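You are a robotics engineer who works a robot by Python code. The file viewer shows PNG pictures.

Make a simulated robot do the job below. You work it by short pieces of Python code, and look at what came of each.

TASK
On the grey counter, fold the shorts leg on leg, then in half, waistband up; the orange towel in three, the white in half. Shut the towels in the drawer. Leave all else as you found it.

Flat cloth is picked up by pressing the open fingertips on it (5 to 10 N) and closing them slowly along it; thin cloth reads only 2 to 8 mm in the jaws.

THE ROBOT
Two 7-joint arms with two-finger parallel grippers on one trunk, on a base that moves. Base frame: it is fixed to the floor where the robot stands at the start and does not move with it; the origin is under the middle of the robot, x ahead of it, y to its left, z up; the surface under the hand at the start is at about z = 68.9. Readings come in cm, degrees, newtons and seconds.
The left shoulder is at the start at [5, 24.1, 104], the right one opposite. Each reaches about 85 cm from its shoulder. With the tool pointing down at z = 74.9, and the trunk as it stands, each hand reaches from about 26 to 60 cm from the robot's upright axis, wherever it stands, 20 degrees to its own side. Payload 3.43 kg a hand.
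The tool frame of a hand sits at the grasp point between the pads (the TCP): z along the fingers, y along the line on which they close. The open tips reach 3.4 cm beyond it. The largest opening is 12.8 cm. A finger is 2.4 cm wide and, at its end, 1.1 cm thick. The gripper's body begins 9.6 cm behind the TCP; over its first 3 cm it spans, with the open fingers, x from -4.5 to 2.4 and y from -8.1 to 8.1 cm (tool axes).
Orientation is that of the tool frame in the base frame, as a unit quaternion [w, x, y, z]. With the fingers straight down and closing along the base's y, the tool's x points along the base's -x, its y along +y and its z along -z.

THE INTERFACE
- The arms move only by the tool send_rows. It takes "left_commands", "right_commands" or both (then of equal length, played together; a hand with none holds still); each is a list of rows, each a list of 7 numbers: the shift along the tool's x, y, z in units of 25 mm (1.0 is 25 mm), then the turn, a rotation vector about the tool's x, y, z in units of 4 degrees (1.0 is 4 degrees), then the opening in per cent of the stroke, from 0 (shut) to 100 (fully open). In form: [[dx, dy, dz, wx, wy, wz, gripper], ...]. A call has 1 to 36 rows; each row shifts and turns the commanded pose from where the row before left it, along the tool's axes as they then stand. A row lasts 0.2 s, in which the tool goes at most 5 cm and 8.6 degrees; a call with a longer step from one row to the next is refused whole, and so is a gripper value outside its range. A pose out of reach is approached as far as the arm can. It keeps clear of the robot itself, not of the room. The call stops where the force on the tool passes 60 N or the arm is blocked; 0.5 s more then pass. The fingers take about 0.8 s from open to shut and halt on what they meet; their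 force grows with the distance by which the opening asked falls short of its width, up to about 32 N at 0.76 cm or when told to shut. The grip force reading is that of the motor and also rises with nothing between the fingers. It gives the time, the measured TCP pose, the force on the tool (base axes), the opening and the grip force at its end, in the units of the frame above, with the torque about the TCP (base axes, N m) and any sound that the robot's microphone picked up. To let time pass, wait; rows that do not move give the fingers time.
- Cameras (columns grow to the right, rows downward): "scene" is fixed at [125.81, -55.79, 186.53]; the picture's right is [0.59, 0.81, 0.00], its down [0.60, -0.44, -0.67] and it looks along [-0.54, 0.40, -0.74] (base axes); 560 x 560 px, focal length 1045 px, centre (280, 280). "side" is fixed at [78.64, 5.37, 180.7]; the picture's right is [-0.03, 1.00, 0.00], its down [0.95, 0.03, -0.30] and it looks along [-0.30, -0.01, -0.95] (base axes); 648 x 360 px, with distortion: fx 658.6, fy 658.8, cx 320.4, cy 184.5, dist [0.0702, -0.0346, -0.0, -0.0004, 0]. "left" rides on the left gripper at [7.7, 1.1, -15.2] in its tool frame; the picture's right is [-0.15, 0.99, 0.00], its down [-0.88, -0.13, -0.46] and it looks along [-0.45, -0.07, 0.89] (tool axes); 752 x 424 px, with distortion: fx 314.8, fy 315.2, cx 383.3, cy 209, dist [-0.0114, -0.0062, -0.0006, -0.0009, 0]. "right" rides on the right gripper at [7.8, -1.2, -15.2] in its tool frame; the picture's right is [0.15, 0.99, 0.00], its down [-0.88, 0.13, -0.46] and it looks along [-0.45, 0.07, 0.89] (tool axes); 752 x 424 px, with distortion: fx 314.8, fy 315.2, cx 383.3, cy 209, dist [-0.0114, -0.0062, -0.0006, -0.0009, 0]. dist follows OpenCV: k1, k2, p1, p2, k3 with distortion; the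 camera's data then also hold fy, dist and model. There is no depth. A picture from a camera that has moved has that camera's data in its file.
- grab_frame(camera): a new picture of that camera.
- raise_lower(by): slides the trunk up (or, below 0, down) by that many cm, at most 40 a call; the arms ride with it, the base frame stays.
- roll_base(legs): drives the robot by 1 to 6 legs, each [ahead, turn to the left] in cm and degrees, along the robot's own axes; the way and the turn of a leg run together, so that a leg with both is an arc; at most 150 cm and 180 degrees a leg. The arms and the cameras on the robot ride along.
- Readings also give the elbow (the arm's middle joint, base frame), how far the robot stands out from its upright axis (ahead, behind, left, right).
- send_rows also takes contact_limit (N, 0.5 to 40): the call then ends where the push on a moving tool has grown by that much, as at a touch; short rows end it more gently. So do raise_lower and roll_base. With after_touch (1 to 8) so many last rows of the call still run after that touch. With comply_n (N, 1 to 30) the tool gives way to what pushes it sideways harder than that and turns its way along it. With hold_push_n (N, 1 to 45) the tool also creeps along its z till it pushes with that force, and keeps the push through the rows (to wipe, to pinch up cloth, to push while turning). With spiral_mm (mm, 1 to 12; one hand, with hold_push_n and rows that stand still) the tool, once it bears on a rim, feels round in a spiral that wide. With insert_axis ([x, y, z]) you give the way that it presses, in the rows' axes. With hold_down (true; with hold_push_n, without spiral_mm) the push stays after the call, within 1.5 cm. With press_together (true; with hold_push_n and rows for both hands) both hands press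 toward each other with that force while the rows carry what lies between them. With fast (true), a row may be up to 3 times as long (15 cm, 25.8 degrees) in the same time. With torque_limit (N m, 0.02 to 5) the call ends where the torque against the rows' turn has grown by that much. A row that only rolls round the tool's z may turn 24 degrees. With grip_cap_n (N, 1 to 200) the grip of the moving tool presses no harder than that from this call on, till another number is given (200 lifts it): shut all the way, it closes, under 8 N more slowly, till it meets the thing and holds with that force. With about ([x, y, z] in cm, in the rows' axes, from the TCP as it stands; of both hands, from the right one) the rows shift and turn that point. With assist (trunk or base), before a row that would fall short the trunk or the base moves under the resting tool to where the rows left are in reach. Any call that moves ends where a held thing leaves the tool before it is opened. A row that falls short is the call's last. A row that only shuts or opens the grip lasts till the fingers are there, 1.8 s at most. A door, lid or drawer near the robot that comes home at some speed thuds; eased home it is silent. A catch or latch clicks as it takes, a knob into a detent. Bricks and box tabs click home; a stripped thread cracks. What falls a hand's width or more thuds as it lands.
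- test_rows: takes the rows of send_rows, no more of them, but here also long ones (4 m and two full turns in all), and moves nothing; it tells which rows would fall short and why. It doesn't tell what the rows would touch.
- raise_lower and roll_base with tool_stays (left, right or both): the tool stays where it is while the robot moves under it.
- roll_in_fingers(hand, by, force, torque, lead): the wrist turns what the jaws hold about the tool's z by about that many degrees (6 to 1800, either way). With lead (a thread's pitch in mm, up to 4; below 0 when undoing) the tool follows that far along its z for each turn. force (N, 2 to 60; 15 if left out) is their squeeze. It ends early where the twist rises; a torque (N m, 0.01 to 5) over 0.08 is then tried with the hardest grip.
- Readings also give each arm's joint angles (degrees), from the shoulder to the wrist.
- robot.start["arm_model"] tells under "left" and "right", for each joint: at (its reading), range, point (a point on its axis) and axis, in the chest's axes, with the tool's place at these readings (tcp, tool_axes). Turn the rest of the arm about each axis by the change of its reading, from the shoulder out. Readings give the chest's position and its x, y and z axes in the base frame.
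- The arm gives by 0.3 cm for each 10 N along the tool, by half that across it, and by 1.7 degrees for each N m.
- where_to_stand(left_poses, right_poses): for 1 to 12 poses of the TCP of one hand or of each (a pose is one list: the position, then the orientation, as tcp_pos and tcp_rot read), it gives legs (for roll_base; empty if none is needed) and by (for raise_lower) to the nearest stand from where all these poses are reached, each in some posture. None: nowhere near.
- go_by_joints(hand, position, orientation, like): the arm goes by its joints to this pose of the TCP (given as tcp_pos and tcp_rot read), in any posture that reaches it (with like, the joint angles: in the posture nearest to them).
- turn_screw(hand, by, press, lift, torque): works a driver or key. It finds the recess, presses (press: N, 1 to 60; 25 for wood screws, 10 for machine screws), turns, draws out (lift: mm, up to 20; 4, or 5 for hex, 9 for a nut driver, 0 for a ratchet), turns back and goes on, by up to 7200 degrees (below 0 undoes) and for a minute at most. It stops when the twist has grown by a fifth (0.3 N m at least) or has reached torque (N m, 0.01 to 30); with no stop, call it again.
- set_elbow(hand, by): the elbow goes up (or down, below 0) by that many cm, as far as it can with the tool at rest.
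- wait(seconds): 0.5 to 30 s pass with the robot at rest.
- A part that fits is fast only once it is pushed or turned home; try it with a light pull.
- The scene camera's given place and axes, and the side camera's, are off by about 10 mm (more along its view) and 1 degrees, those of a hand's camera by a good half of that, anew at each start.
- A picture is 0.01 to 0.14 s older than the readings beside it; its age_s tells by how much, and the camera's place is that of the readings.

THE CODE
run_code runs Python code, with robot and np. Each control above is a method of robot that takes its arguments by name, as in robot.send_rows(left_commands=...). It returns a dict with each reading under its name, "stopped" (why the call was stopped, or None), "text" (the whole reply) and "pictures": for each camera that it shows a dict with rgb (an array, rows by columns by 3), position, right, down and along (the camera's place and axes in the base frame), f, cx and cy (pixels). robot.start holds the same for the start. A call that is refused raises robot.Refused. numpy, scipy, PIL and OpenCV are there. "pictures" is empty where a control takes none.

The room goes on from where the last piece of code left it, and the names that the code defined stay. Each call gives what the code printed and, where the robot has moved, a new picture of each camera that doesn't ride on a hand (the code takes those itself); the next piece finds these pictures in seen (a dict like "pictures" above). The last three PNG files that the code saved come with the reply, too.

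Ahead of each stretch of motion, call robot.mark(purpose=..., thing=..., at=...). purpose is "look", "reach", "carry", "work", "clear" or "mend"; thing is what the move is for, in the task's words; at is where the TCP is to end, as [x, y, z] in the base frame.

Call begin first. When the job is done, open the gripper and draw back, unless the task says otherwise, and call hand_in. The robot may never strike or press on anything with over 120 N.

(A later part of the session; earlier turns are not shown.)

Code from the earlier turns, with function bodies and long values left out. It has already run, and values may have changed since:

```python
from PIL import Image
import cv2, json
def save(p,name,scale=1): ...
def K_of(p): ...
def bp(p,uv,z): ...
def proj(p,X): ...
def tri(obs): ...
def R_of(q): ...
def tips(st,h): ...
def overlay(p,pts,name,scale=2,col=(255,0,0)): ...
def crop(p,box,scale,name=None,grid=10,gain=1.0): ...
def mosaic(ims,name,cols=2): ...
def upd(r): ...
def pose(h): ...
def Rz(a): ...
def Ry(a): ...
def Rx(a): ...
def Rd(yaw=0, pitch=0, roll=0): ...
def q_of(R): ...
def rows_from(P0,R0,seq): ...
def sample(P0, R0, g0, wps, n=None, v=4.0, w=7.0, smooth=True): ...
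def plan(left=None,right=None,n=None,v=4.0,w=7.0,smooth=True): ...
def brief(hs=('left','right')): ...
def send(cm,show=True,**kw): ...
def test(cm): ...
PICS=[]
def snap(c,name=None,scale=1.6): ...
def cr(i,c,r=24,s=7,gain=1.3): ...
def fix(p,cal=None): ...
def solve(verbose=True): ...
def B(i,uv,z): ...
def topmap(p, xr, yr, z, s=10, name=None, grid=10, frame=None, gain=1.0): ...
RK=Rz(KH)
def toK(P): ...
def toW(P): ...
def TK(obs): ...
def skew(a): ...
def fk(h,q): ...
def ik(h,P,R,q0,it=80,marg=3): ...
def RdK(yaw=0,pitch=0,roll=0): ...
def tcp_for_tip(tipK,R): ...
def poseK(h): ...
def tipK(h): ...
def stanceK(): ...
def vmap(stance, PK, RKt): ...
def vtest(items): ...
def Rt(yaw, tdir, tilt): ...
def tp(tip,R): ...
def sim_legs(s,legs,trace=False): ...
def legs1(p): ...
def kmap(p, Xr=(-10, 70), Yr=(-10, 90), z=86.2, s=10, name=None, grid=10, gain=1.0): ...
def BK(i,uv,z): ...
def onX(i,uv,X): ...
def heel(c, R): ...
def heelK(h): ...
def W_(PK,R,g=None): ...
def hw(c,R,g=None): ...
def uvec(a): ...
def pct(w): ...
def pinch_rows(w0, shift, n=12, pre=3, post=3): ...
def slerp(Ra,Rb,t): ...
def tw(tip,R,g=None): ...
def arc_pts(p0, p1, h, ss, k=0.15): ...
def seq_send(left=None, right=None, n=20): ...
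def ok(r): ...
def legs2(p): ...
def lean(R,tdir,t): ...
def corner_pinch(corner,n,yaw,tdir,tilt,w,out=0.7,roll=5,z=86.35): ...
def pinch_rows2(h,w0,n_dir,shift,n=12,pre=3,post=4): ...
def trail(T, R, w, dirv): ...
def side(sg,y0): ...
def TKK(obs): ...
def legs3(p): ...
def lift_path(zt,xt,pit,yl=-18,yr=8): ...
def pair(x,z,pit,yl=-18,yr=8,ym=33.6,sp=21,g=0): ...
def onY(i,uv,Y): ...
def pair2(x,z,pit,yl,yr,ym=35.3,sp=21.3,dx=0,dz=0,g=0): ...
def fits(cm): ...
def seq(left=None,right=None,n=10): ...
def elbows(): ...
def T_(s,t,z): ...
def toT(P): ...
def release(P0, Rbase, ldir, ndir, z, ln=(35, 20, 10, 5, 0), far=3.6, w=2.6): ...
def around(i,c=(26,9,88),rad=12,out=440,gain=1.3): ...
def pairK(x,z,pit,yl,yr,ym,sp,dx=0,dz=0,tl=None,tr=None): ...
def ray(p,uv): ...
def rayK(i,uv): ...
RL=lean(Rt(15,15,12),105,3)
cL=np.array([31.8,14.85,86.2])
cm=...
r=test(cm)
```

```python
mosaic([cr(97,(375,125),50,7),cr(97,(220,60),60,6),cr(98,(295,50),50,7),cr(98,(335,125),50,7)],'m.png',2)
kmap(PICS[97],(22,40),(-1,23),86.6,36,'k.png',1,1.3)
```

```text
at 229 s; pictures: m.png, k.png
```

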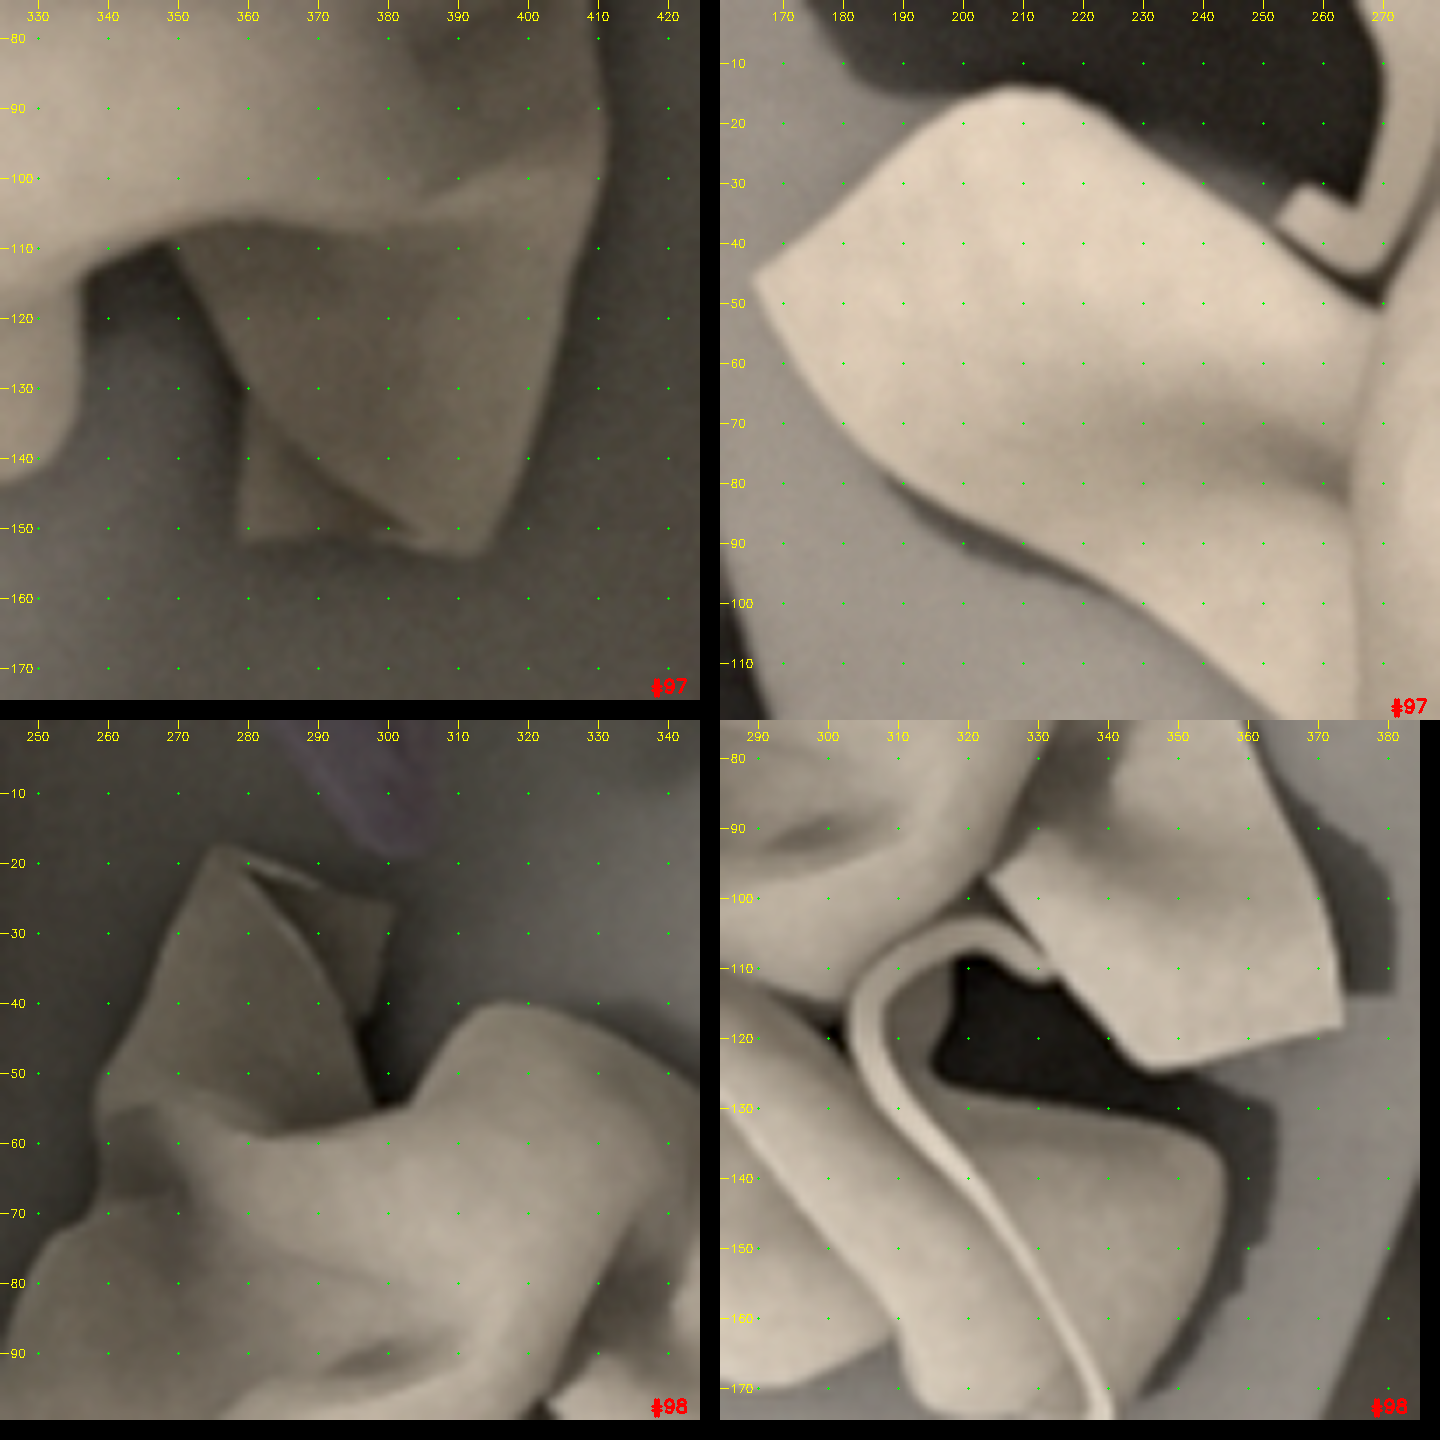

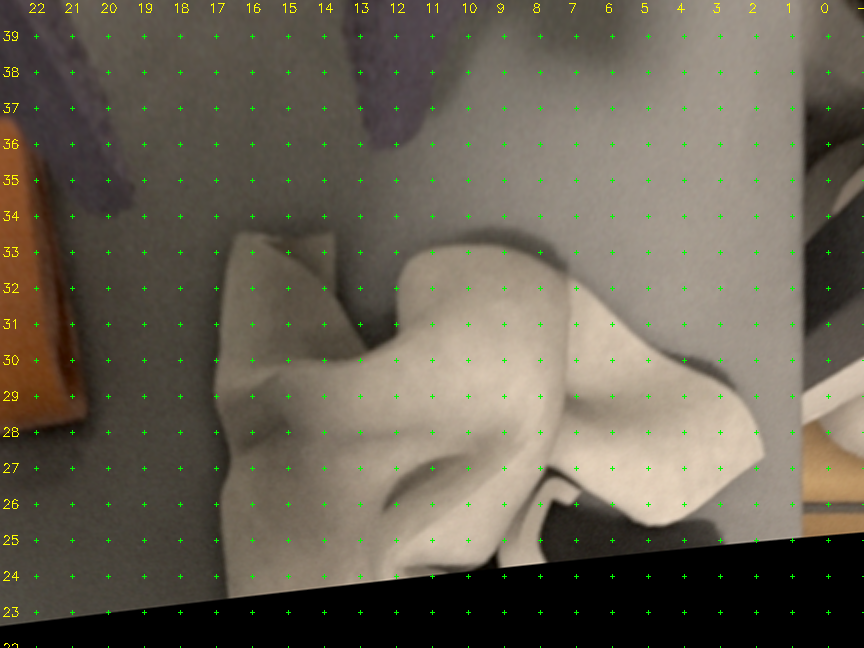

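```python
W1=TKK([(97,(359,152)),(98,(300.7,26)),(92,(447,134)),(95,(299,111))]);print('W1',W1)
print('lobe',TKK([(97,(393,153.5)),(98,(275,17.5)),(92,(442,115)),(95,(314,124))]))
print('W2',TKK([(97,(165,45.5)),(98,(373.5,118.3)),(96,(444.5,113))]))
print('W2b',TKK([(97,(208,14)),(98,(346,125)),(96,(422,97))]))
print('hook',TKK([(97,(254,33)),(98,(333,110)),(96,(423,78))]))
```

```text
W1 (array([33.56, 13.76, 86.65]), np.float64(0.8))
lobe (array([32.9 , 16.21, 87.8 ]), np.float64(1.1))
W2 (array([27.18,  2.29, 87.57]), np.float64(1.9))
W2b (array([25.28,  5.  , 87.55]), np.float64(1.5))
hook (array([26.27,  7.04, 86.61]), np.float64(2.5))
at 229 s; pictures: none, as the robot has not moved
```

```python
cL=np.array([31.7,14.9,85.8])
cm=plan(left=[hw(cL+[0,0,2],RL,pct(5)),hw(cL,RL,pct(5))],n=8)
r=test(cm)
if ok(r):
    robot.mark(purpose='reach',thing='white towel',at=toW(heel(cL,RL)).tolist())
    send(cm,contact_limit=7)
    print(heelK('left'))
    a=snap('left','l.png');b=snap('right','r.png')
```

```text
8 rows: every row is in reach
left P [ 42.61 -54.9   89.71] z [ 0.06 -0.2  -0.98] y [1.   0.08 0.04] F [-0.2, -0.8, 0.8] w 5.06 gf 0.0 elb [70.2, -43.3, 116.7] J [92.8, -8.1, -103.4, 48.3, -91.1, 83.3, -93.5]
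t 232.4 base [69.32, -3.86, -115.3] chest [69.33, -3.68, 115.74] stopped stopped in row 8 (left hand): the force on the tool changed by as much as was asked; the commanded pose now lies on the row's line, as far along as the tool got
[31.7  14.8  86.15]
pic 99 left
pic 100 right
at 232 s; pictures: scene, side, l.png, r.png
```

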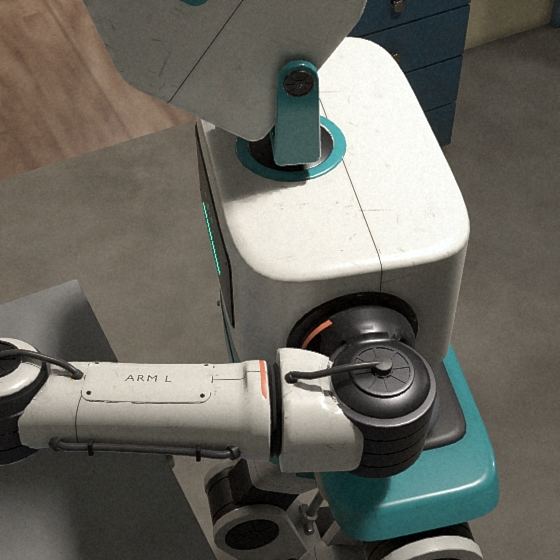

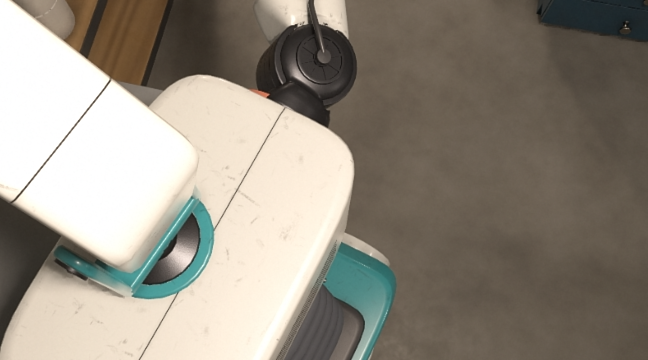

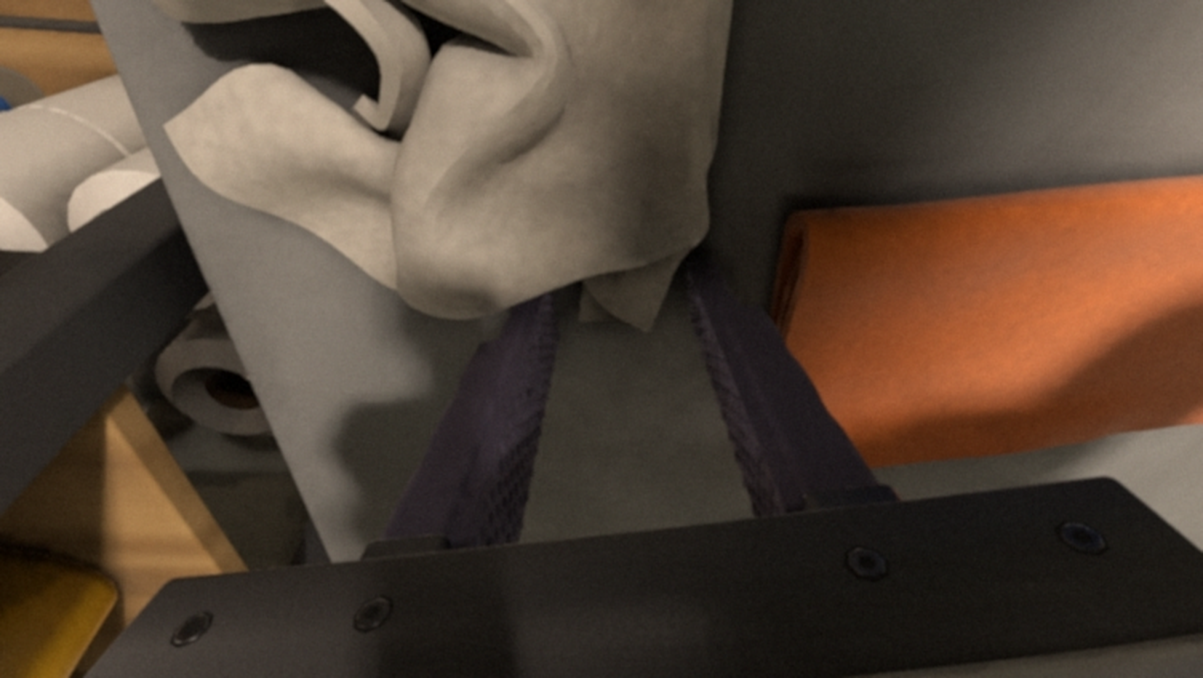

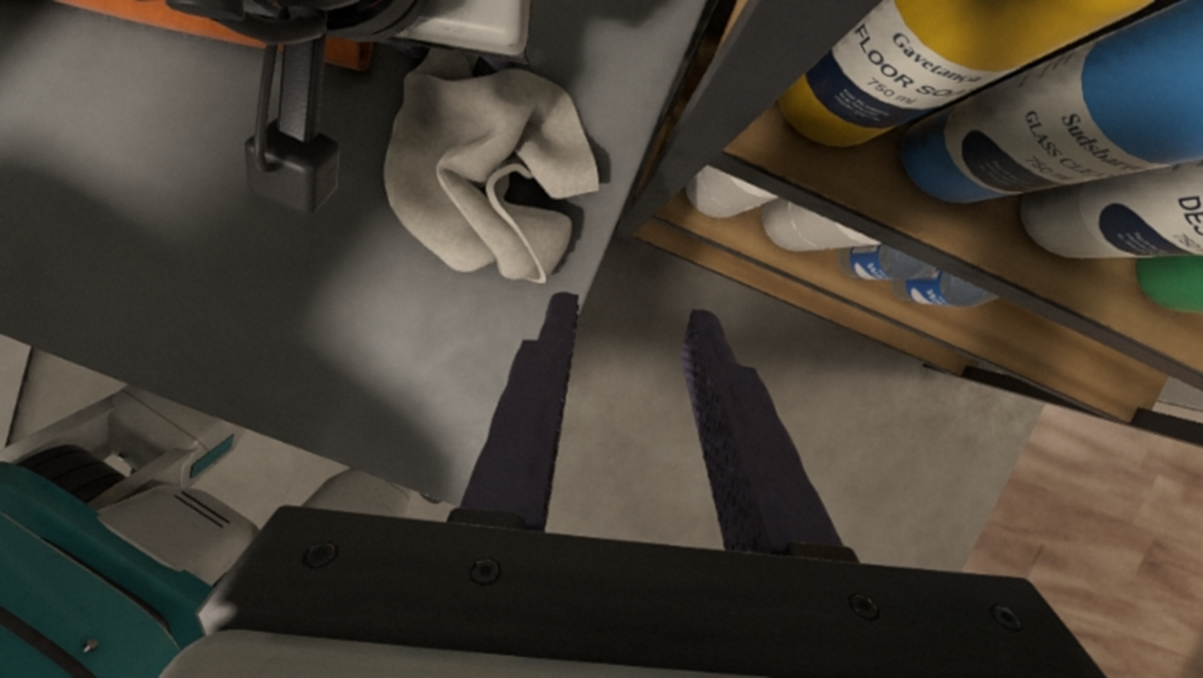

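```python
robot.mark(purpose='reach',thing='white towel',at=pose('left')[0].tolist())
send({'left_commands':pinch_rows2('left',5.0,105,0.0,n=9,pre=1,post=4)},hold_push_n=5)
print(heelK('left'))
a=snap('left','l.png')
```

```text
left P [ 42.6  -54.98  89.61] z [ 0.06 -0.21 -0.98] y [1.   0.08 0.04] F [-2.0, 3.2, 4.1] w 0.96 gf 30.1 elb [70.2, -43.3, 116.7] J [92.6, -8.1, -103.4, 48.2, -91.1, 83.0, -93.5]
t 236.6 base [69.32, -3.86, -115.3] chest [69.33, -3.65, 115.75] stopped None
[31.79 14.79 86.05]
pic 101 left
at 237 s; pictures: scene, side, l.png
```

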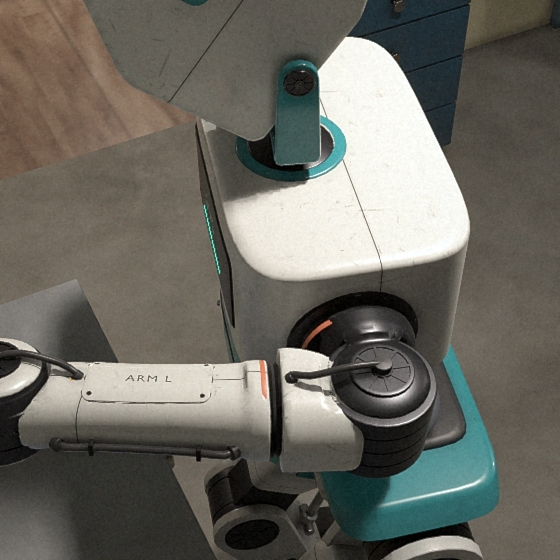

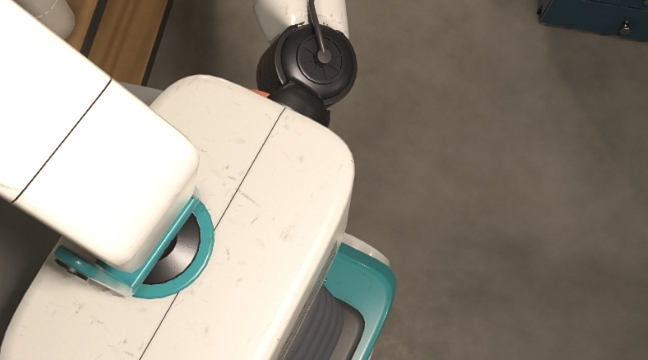

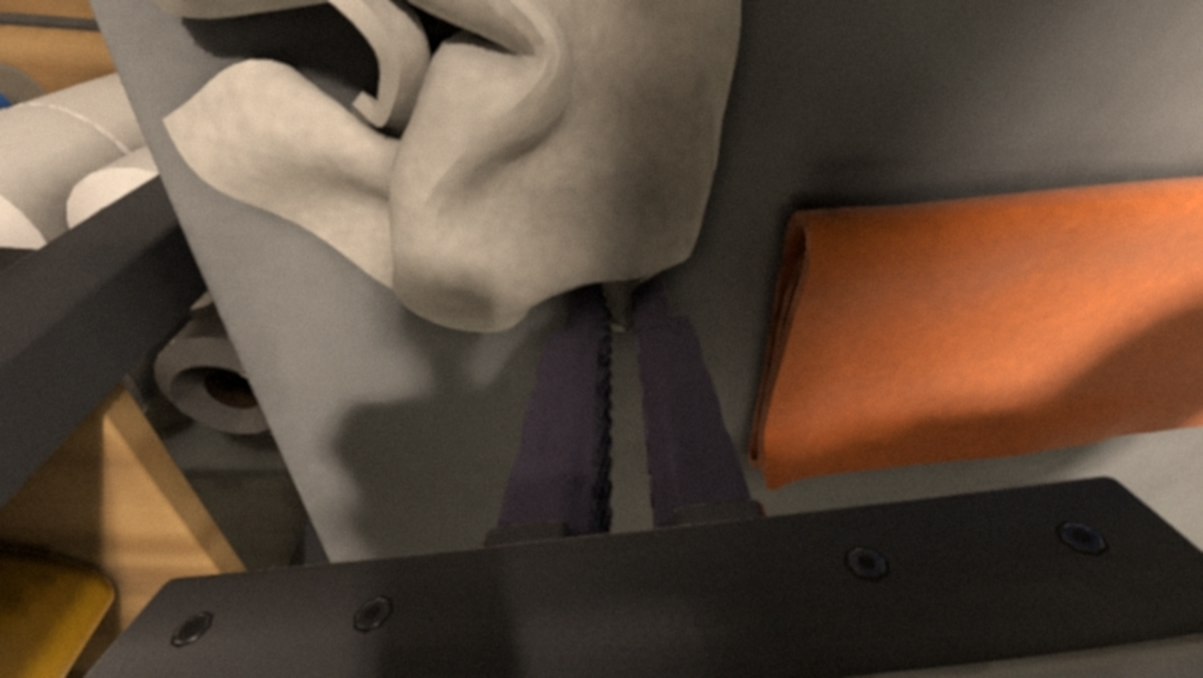

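```python
cR,RR=corner_pinch((26.7,2.3),87,-183,-3,20,4.6,out=0.7)
print(cR)
Lup=tw([31.5,16.5,89.5],Rt(45,-55,24),0)
cm=seq(left=[tw([32.3,15.4,88],slerp(poseK('left')[1],Rt(45,-55,24),0.5),0),Lup,Lup],right=[tw([21,-1,102],Rt(-172,8,20),pct(4.6)),hw(cR+[-2,-1,10],RR,pct(4.6)),hw(cR+[0,0,6.5],RR,pct(4.6))],n=11)
r=test(cm)
S_=tuple(stanceK())
vtest([(S_,tp([31.5,16.5,89.5],Rt(45,-55,24)),(heel(cR+[0,0,6.5],RR),RR)),(S_,tp([31.5,16.5,89.5],Rt(45,-55,24)),(heel(cR,RR),RR))])
if ok(r):
    robot.mark(purpose='reach',thing='white towel',at=toW(heel(cR,RR)).tolist())
    send(cm)
    a=snap('left','l.png');b=snap('right','r.png')
    print(tipK('left'),heelK('right'))
```

```text
[26.78  3.9  86.35]
11 rows: every row is in reach
every row is in reach
left P [ 45.69 -54.1   92.4 ] z [-0.36 -0.16 -0.92] y [ 0.76  0.53 -0.39] F [0.5, 0.6, -0.4] w 0.77 gf 23.9 elb [84.1, -49.2, 117.2] J [93.2, 20.0, -97.4, 86.8, -97.9, 63.2, -50.7]
right P [ 32.64 -47.55  96.43] z [-0.   -0.35 -0.94] y [-0.97  0.23 -0.08] F [-1.6, 0.2, 0.7] w 4.51 gf 0.0 elb [18.6, -12.8, 120.4] J [101.3, 38.7, -100.3, 97.2, -93.4, 68.6, 49.1]
t 239.1 base [69.32, -3.86, -115.3] chest [69.32, -3.69, 115.8] stopped None
pic 102 left
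pic 103 right
[31.55 16.54 89.27] [26.84  3.9  92.85]
at 239 s; pictures: scene, side, l.png, r.png
```

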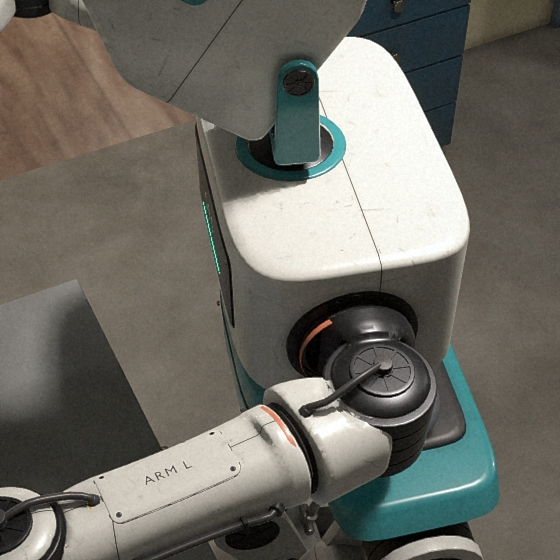

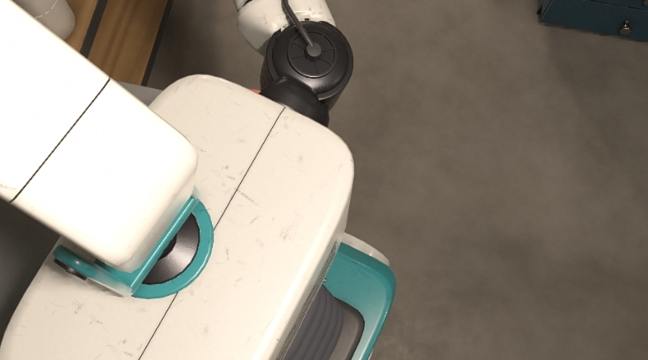

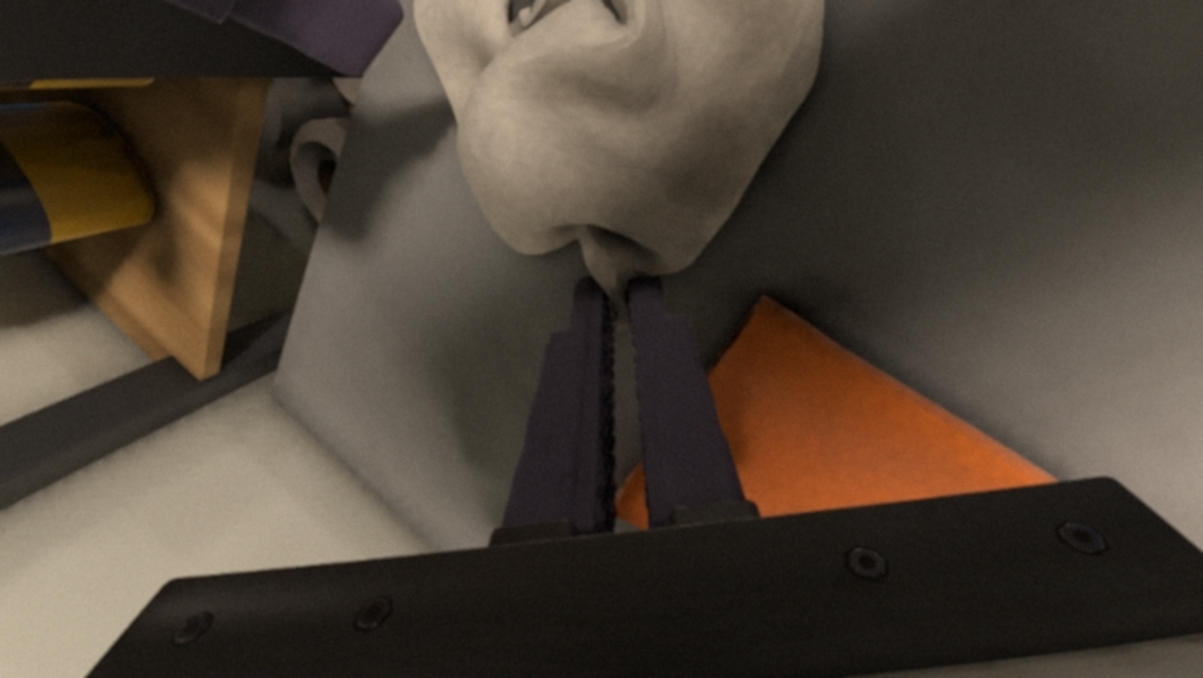

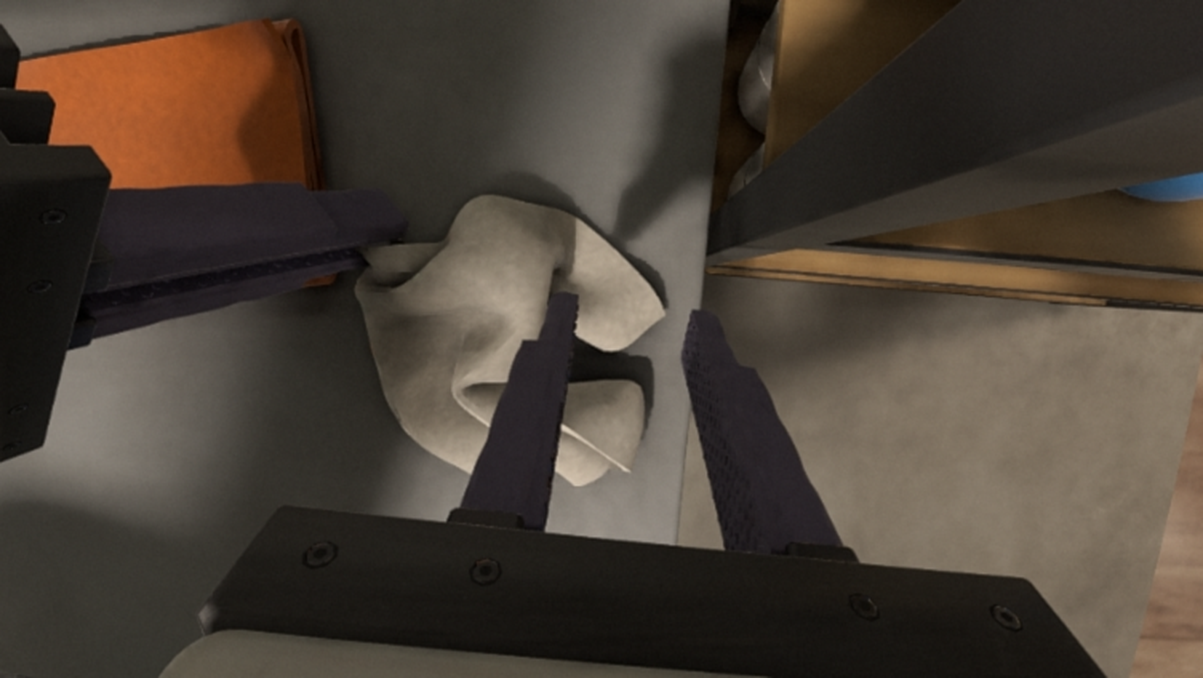

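```python
im=kmap(PICS[103],(20,36),(-2,20),87.5,40,None,1,1.3)
def draw_fingers(im,Xr,Yr,s,c,R,w,col=(255,0,0)):
    P=heel(c,R)+3.4*R[:,2]
    for sg in (1,-1):
        pts=[P+R[:,0]*a+R[:,1]*sg*b for a,b in ((1.2,w/2),(1.2,w/2+1.1),(-1.2,w/2+1.1),(-1.2,w/2))]
        cv2.polylines(im,[np.array([[(Yr[1]-q[1])*s,(Xr[1]-q[0])*s] for q in pts],np.int32)],True,col,2)
draw_fingers(im,(20,36),(-2,20),40,cR,RR,4.6)
Image.fromarray(im).save('k.png')
print(BK(103,np.array([665,314])/1.6,87.55))
```

```text
[28.31  2.18 87.55]
at 239 s; pictures: k.png
```

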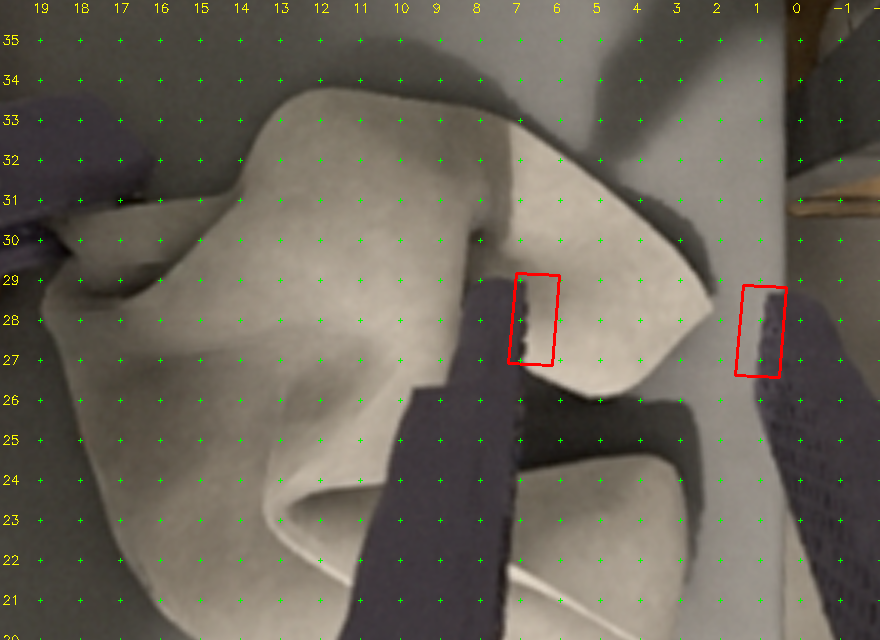

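```python
cR=np.array([27.9,3.85,86.0])
cm=plan(right=[hw(cR+[0,0,3],RR,pct(4.6)),hw(cR,RR,pct(4.6))],n=8)
r=test(cm)
if ok(r):
    robot.mark(purpose='reach',thing='white towel',at=toW(heel(cR,RR)).tolist())
    send(cm,contact_limit=7)
    print(heelK('right'))
    b=snap('right','r.png')
```

```text
8 rows: every row is in reach
right P [ 32.43 -48.58  90.02] z [ 0.01 -0.36 -0.93] y [-0.97  0.23 -0.1 ] F [-1.3, 0.8, 6.0] w 4.51 gf 0.1 elb [18.8, -13.9, 117.3] J [94.1, 37.0, -102.5, 93.9, -98.8, 62.1, 49.0]
t 242.2 base [69.32, -3.86, -115.3] chest [69.35, -3.62, 115.82] stopped None
[27.9   3.93 86.45]
pic 104 right
at 242 s; pictures: scene, side, r.png
```

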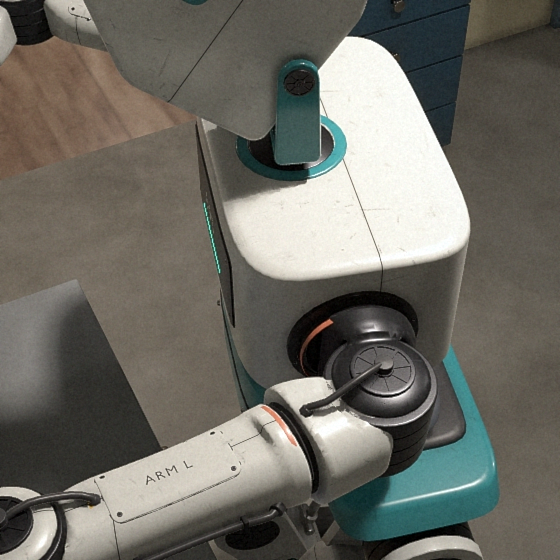

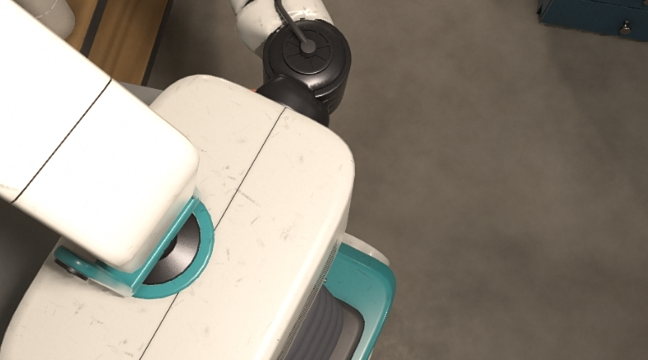

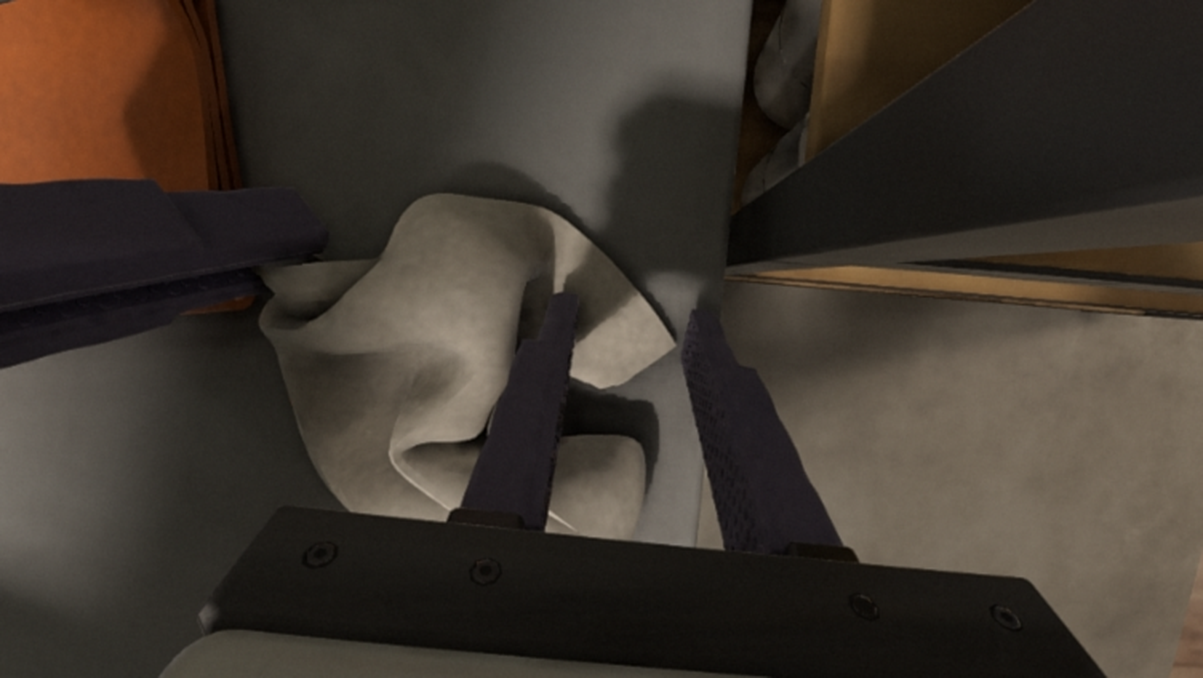

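```python
robot.mark(purpose='reach',thing='white towel',at=pose('right')[0].tolist())
send({'right_commands':pinch_rows2('right',4.6,87,1.9,n=9,pre=1,post=5)},hold_push_n=6)
print(heelK('right'))
b=snap('right','r.png')
```

```text
right P [ 34.26 -48.94  90.18] z [ 0.   -0.36 -0.93] y [-0.97  0.24 -0.09] F [-1.0, 0.7, 6.1] w 0.5 gf 5.7 elb [19.4, -14.9, 117.3] J [94.2, 34.9, -102.2, 94.7, -100.1, 62.8, 52.6]
t 245.8 base [69.32, -3.86, -115.3] chest [69.34, -3.65, 115.8] stopped None
[27.93  5.78 86.61]
pic 105 right
at 246 s; pictures: scene, side, r.png
```

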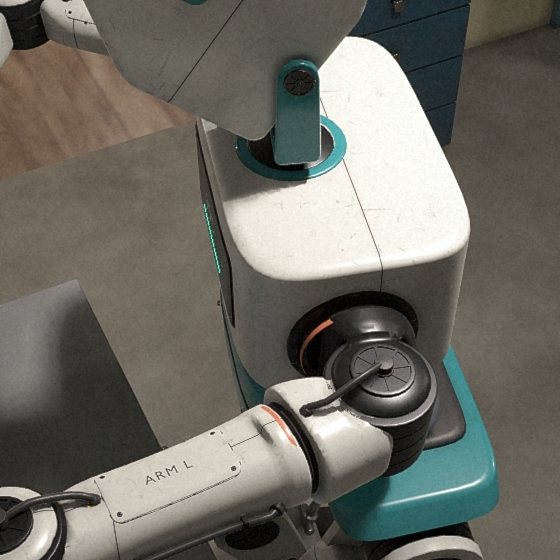

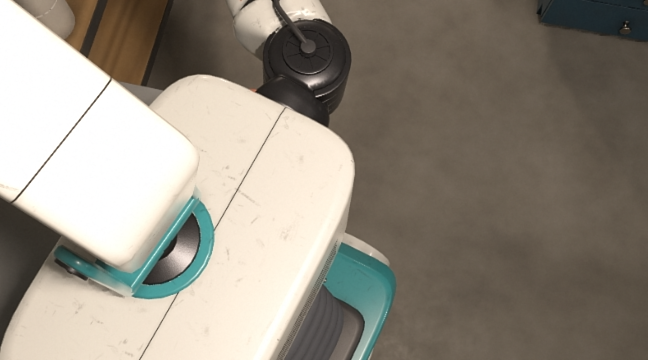

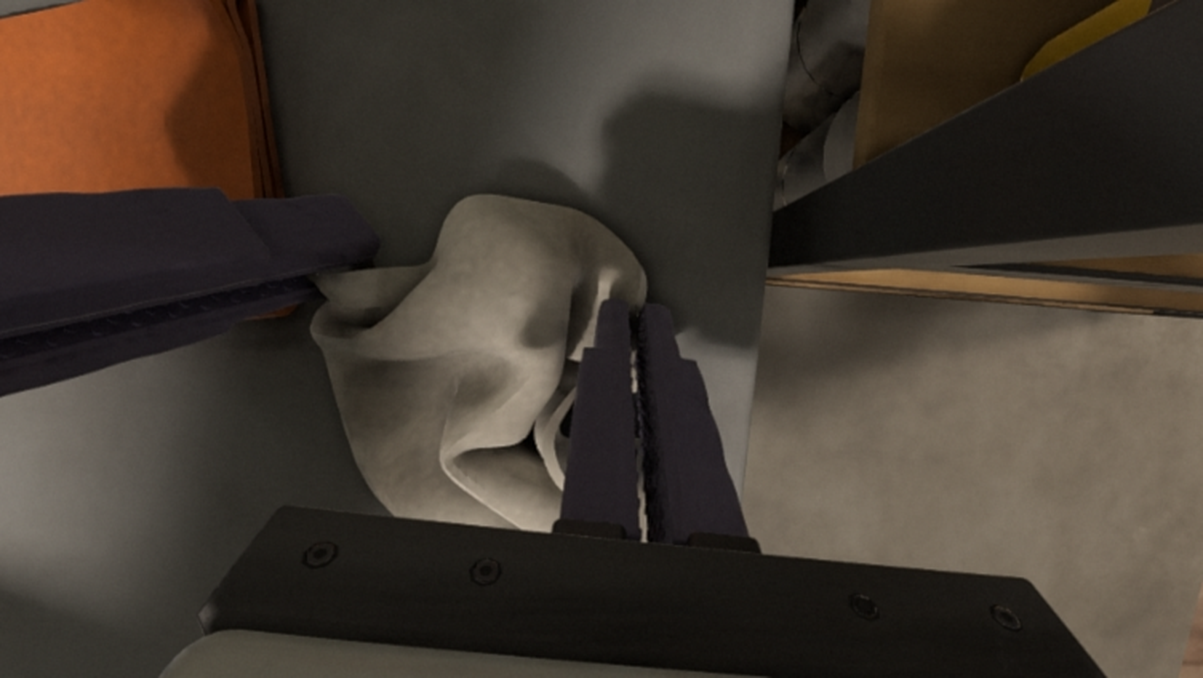

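```python
def PW(x,z,ym,sp,RLk,RRk,dx=0,dz=0,g=0): return tw([x,ym+sp/2,z],RLk,g),tw([x+dx,ym-sp/2,z+dz],RRk,g)
ws=[PW(28.5,96,12,12.5,Rt(45,-50,25),Rt(-178,15,21),dx=-2,dz=-2),PW(23,107,13.5,15,Rt(38,-40,27),Rt(-168,20,25),dx=-1),PW(19,119,15,16.5,Rt(30,-35,32),Rt(-160,22,30),dx=0)]
cm=seq([w[0] for w in ws],[w[1] for w in ws],n=14)
r=test(cm)
if ok(r):
    robot.mark(purpose='work',thing='white towel',at=ws[-1][0][0].tolist())
    send(cm)
    a=snap('left','l.png');b=snap('right','r.png')
    print(tipK('left'),tipK('right'))
```

```text
14 rows: every row is in reach
left P [ 54.71 -42.22 121.8 ] z [-0.38 -0.37 -0.85] y [ 0.84  0.24 -0.48] F [0.5, 0.3, -0.6] w 0.77 gf 23.3 elb [90.41, -44.1, 133.3] J [127.3, 27.0, -79.0, 107.4, -78.0, 91.2, -49.8]
right P [ 36.9  -39.02 121.72] z [ 0.1  -0.48 -0.87] y [-0.98 -0.17 -0.02] F [-1.3, -0.3, 0.5] w 0.48 gf 4.7 elb [18.4, -6.2, 128.6] J [123.1, 45.7, -81.0, 102.4, -71.4, 88.6, 28.0]
t 249.1 base [69.32, -3.86, -115.3] chest [69.33, -3.7, 115.71] stopped None
pic 106 left
pic 107 right
[ 18.92  23.29 118.91] [ 19.12   6.87 118.76]
at 250 s; pictures: scene, side, l.png, r.png
```

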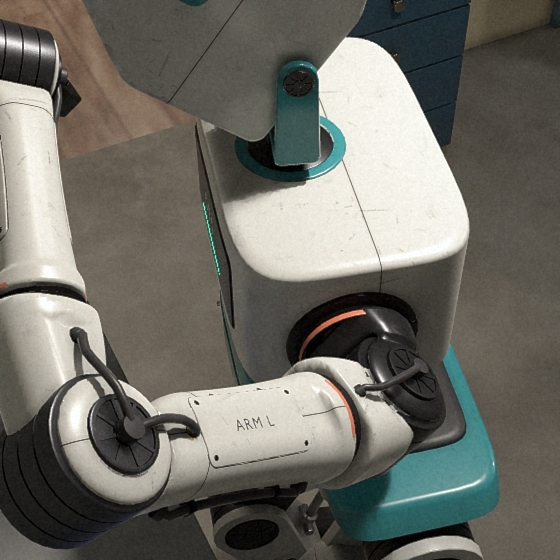

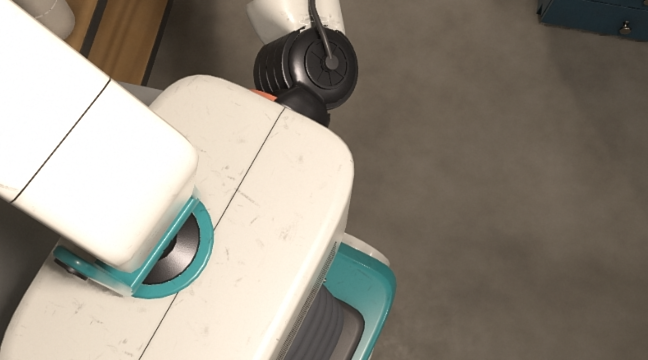

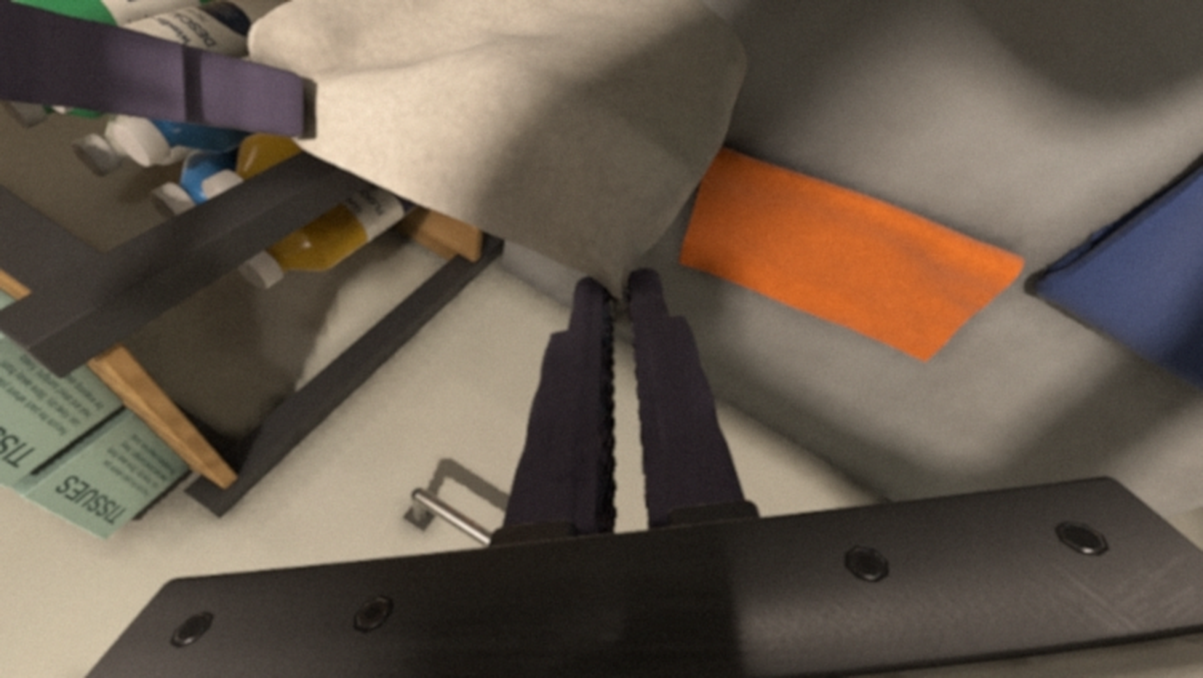

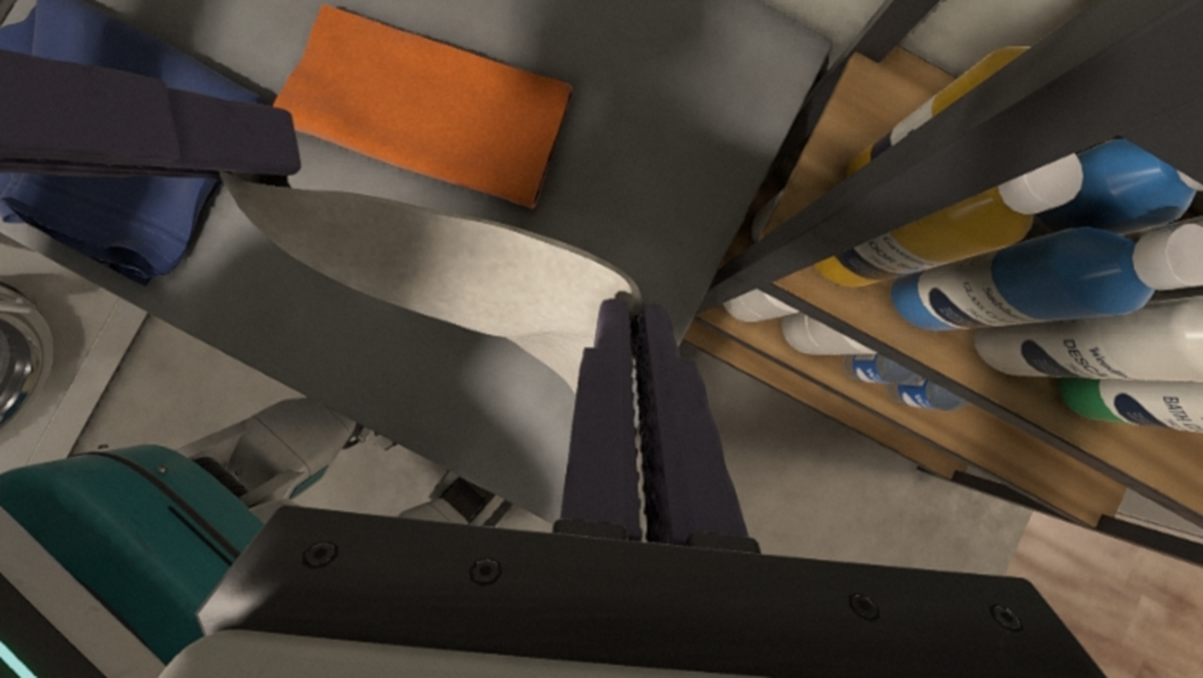

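```python
Image.fromarray(crop(PICS[106],(130,0,500,220),3.6,grid=20,gain=1.3)).save('l.png')
Image.fromarray(crop(PICS[107],(110,80,480,340),3.6,grid=20,gain=1.3)).save('r.png')
for i in (106,107): print(toK(fix(PICS[i])['position']))
```

```text
[  4.7   25.22 131.86]
[ 17.26   7.91 139.64]
at 250 s; pictures: l.png, r.png
```

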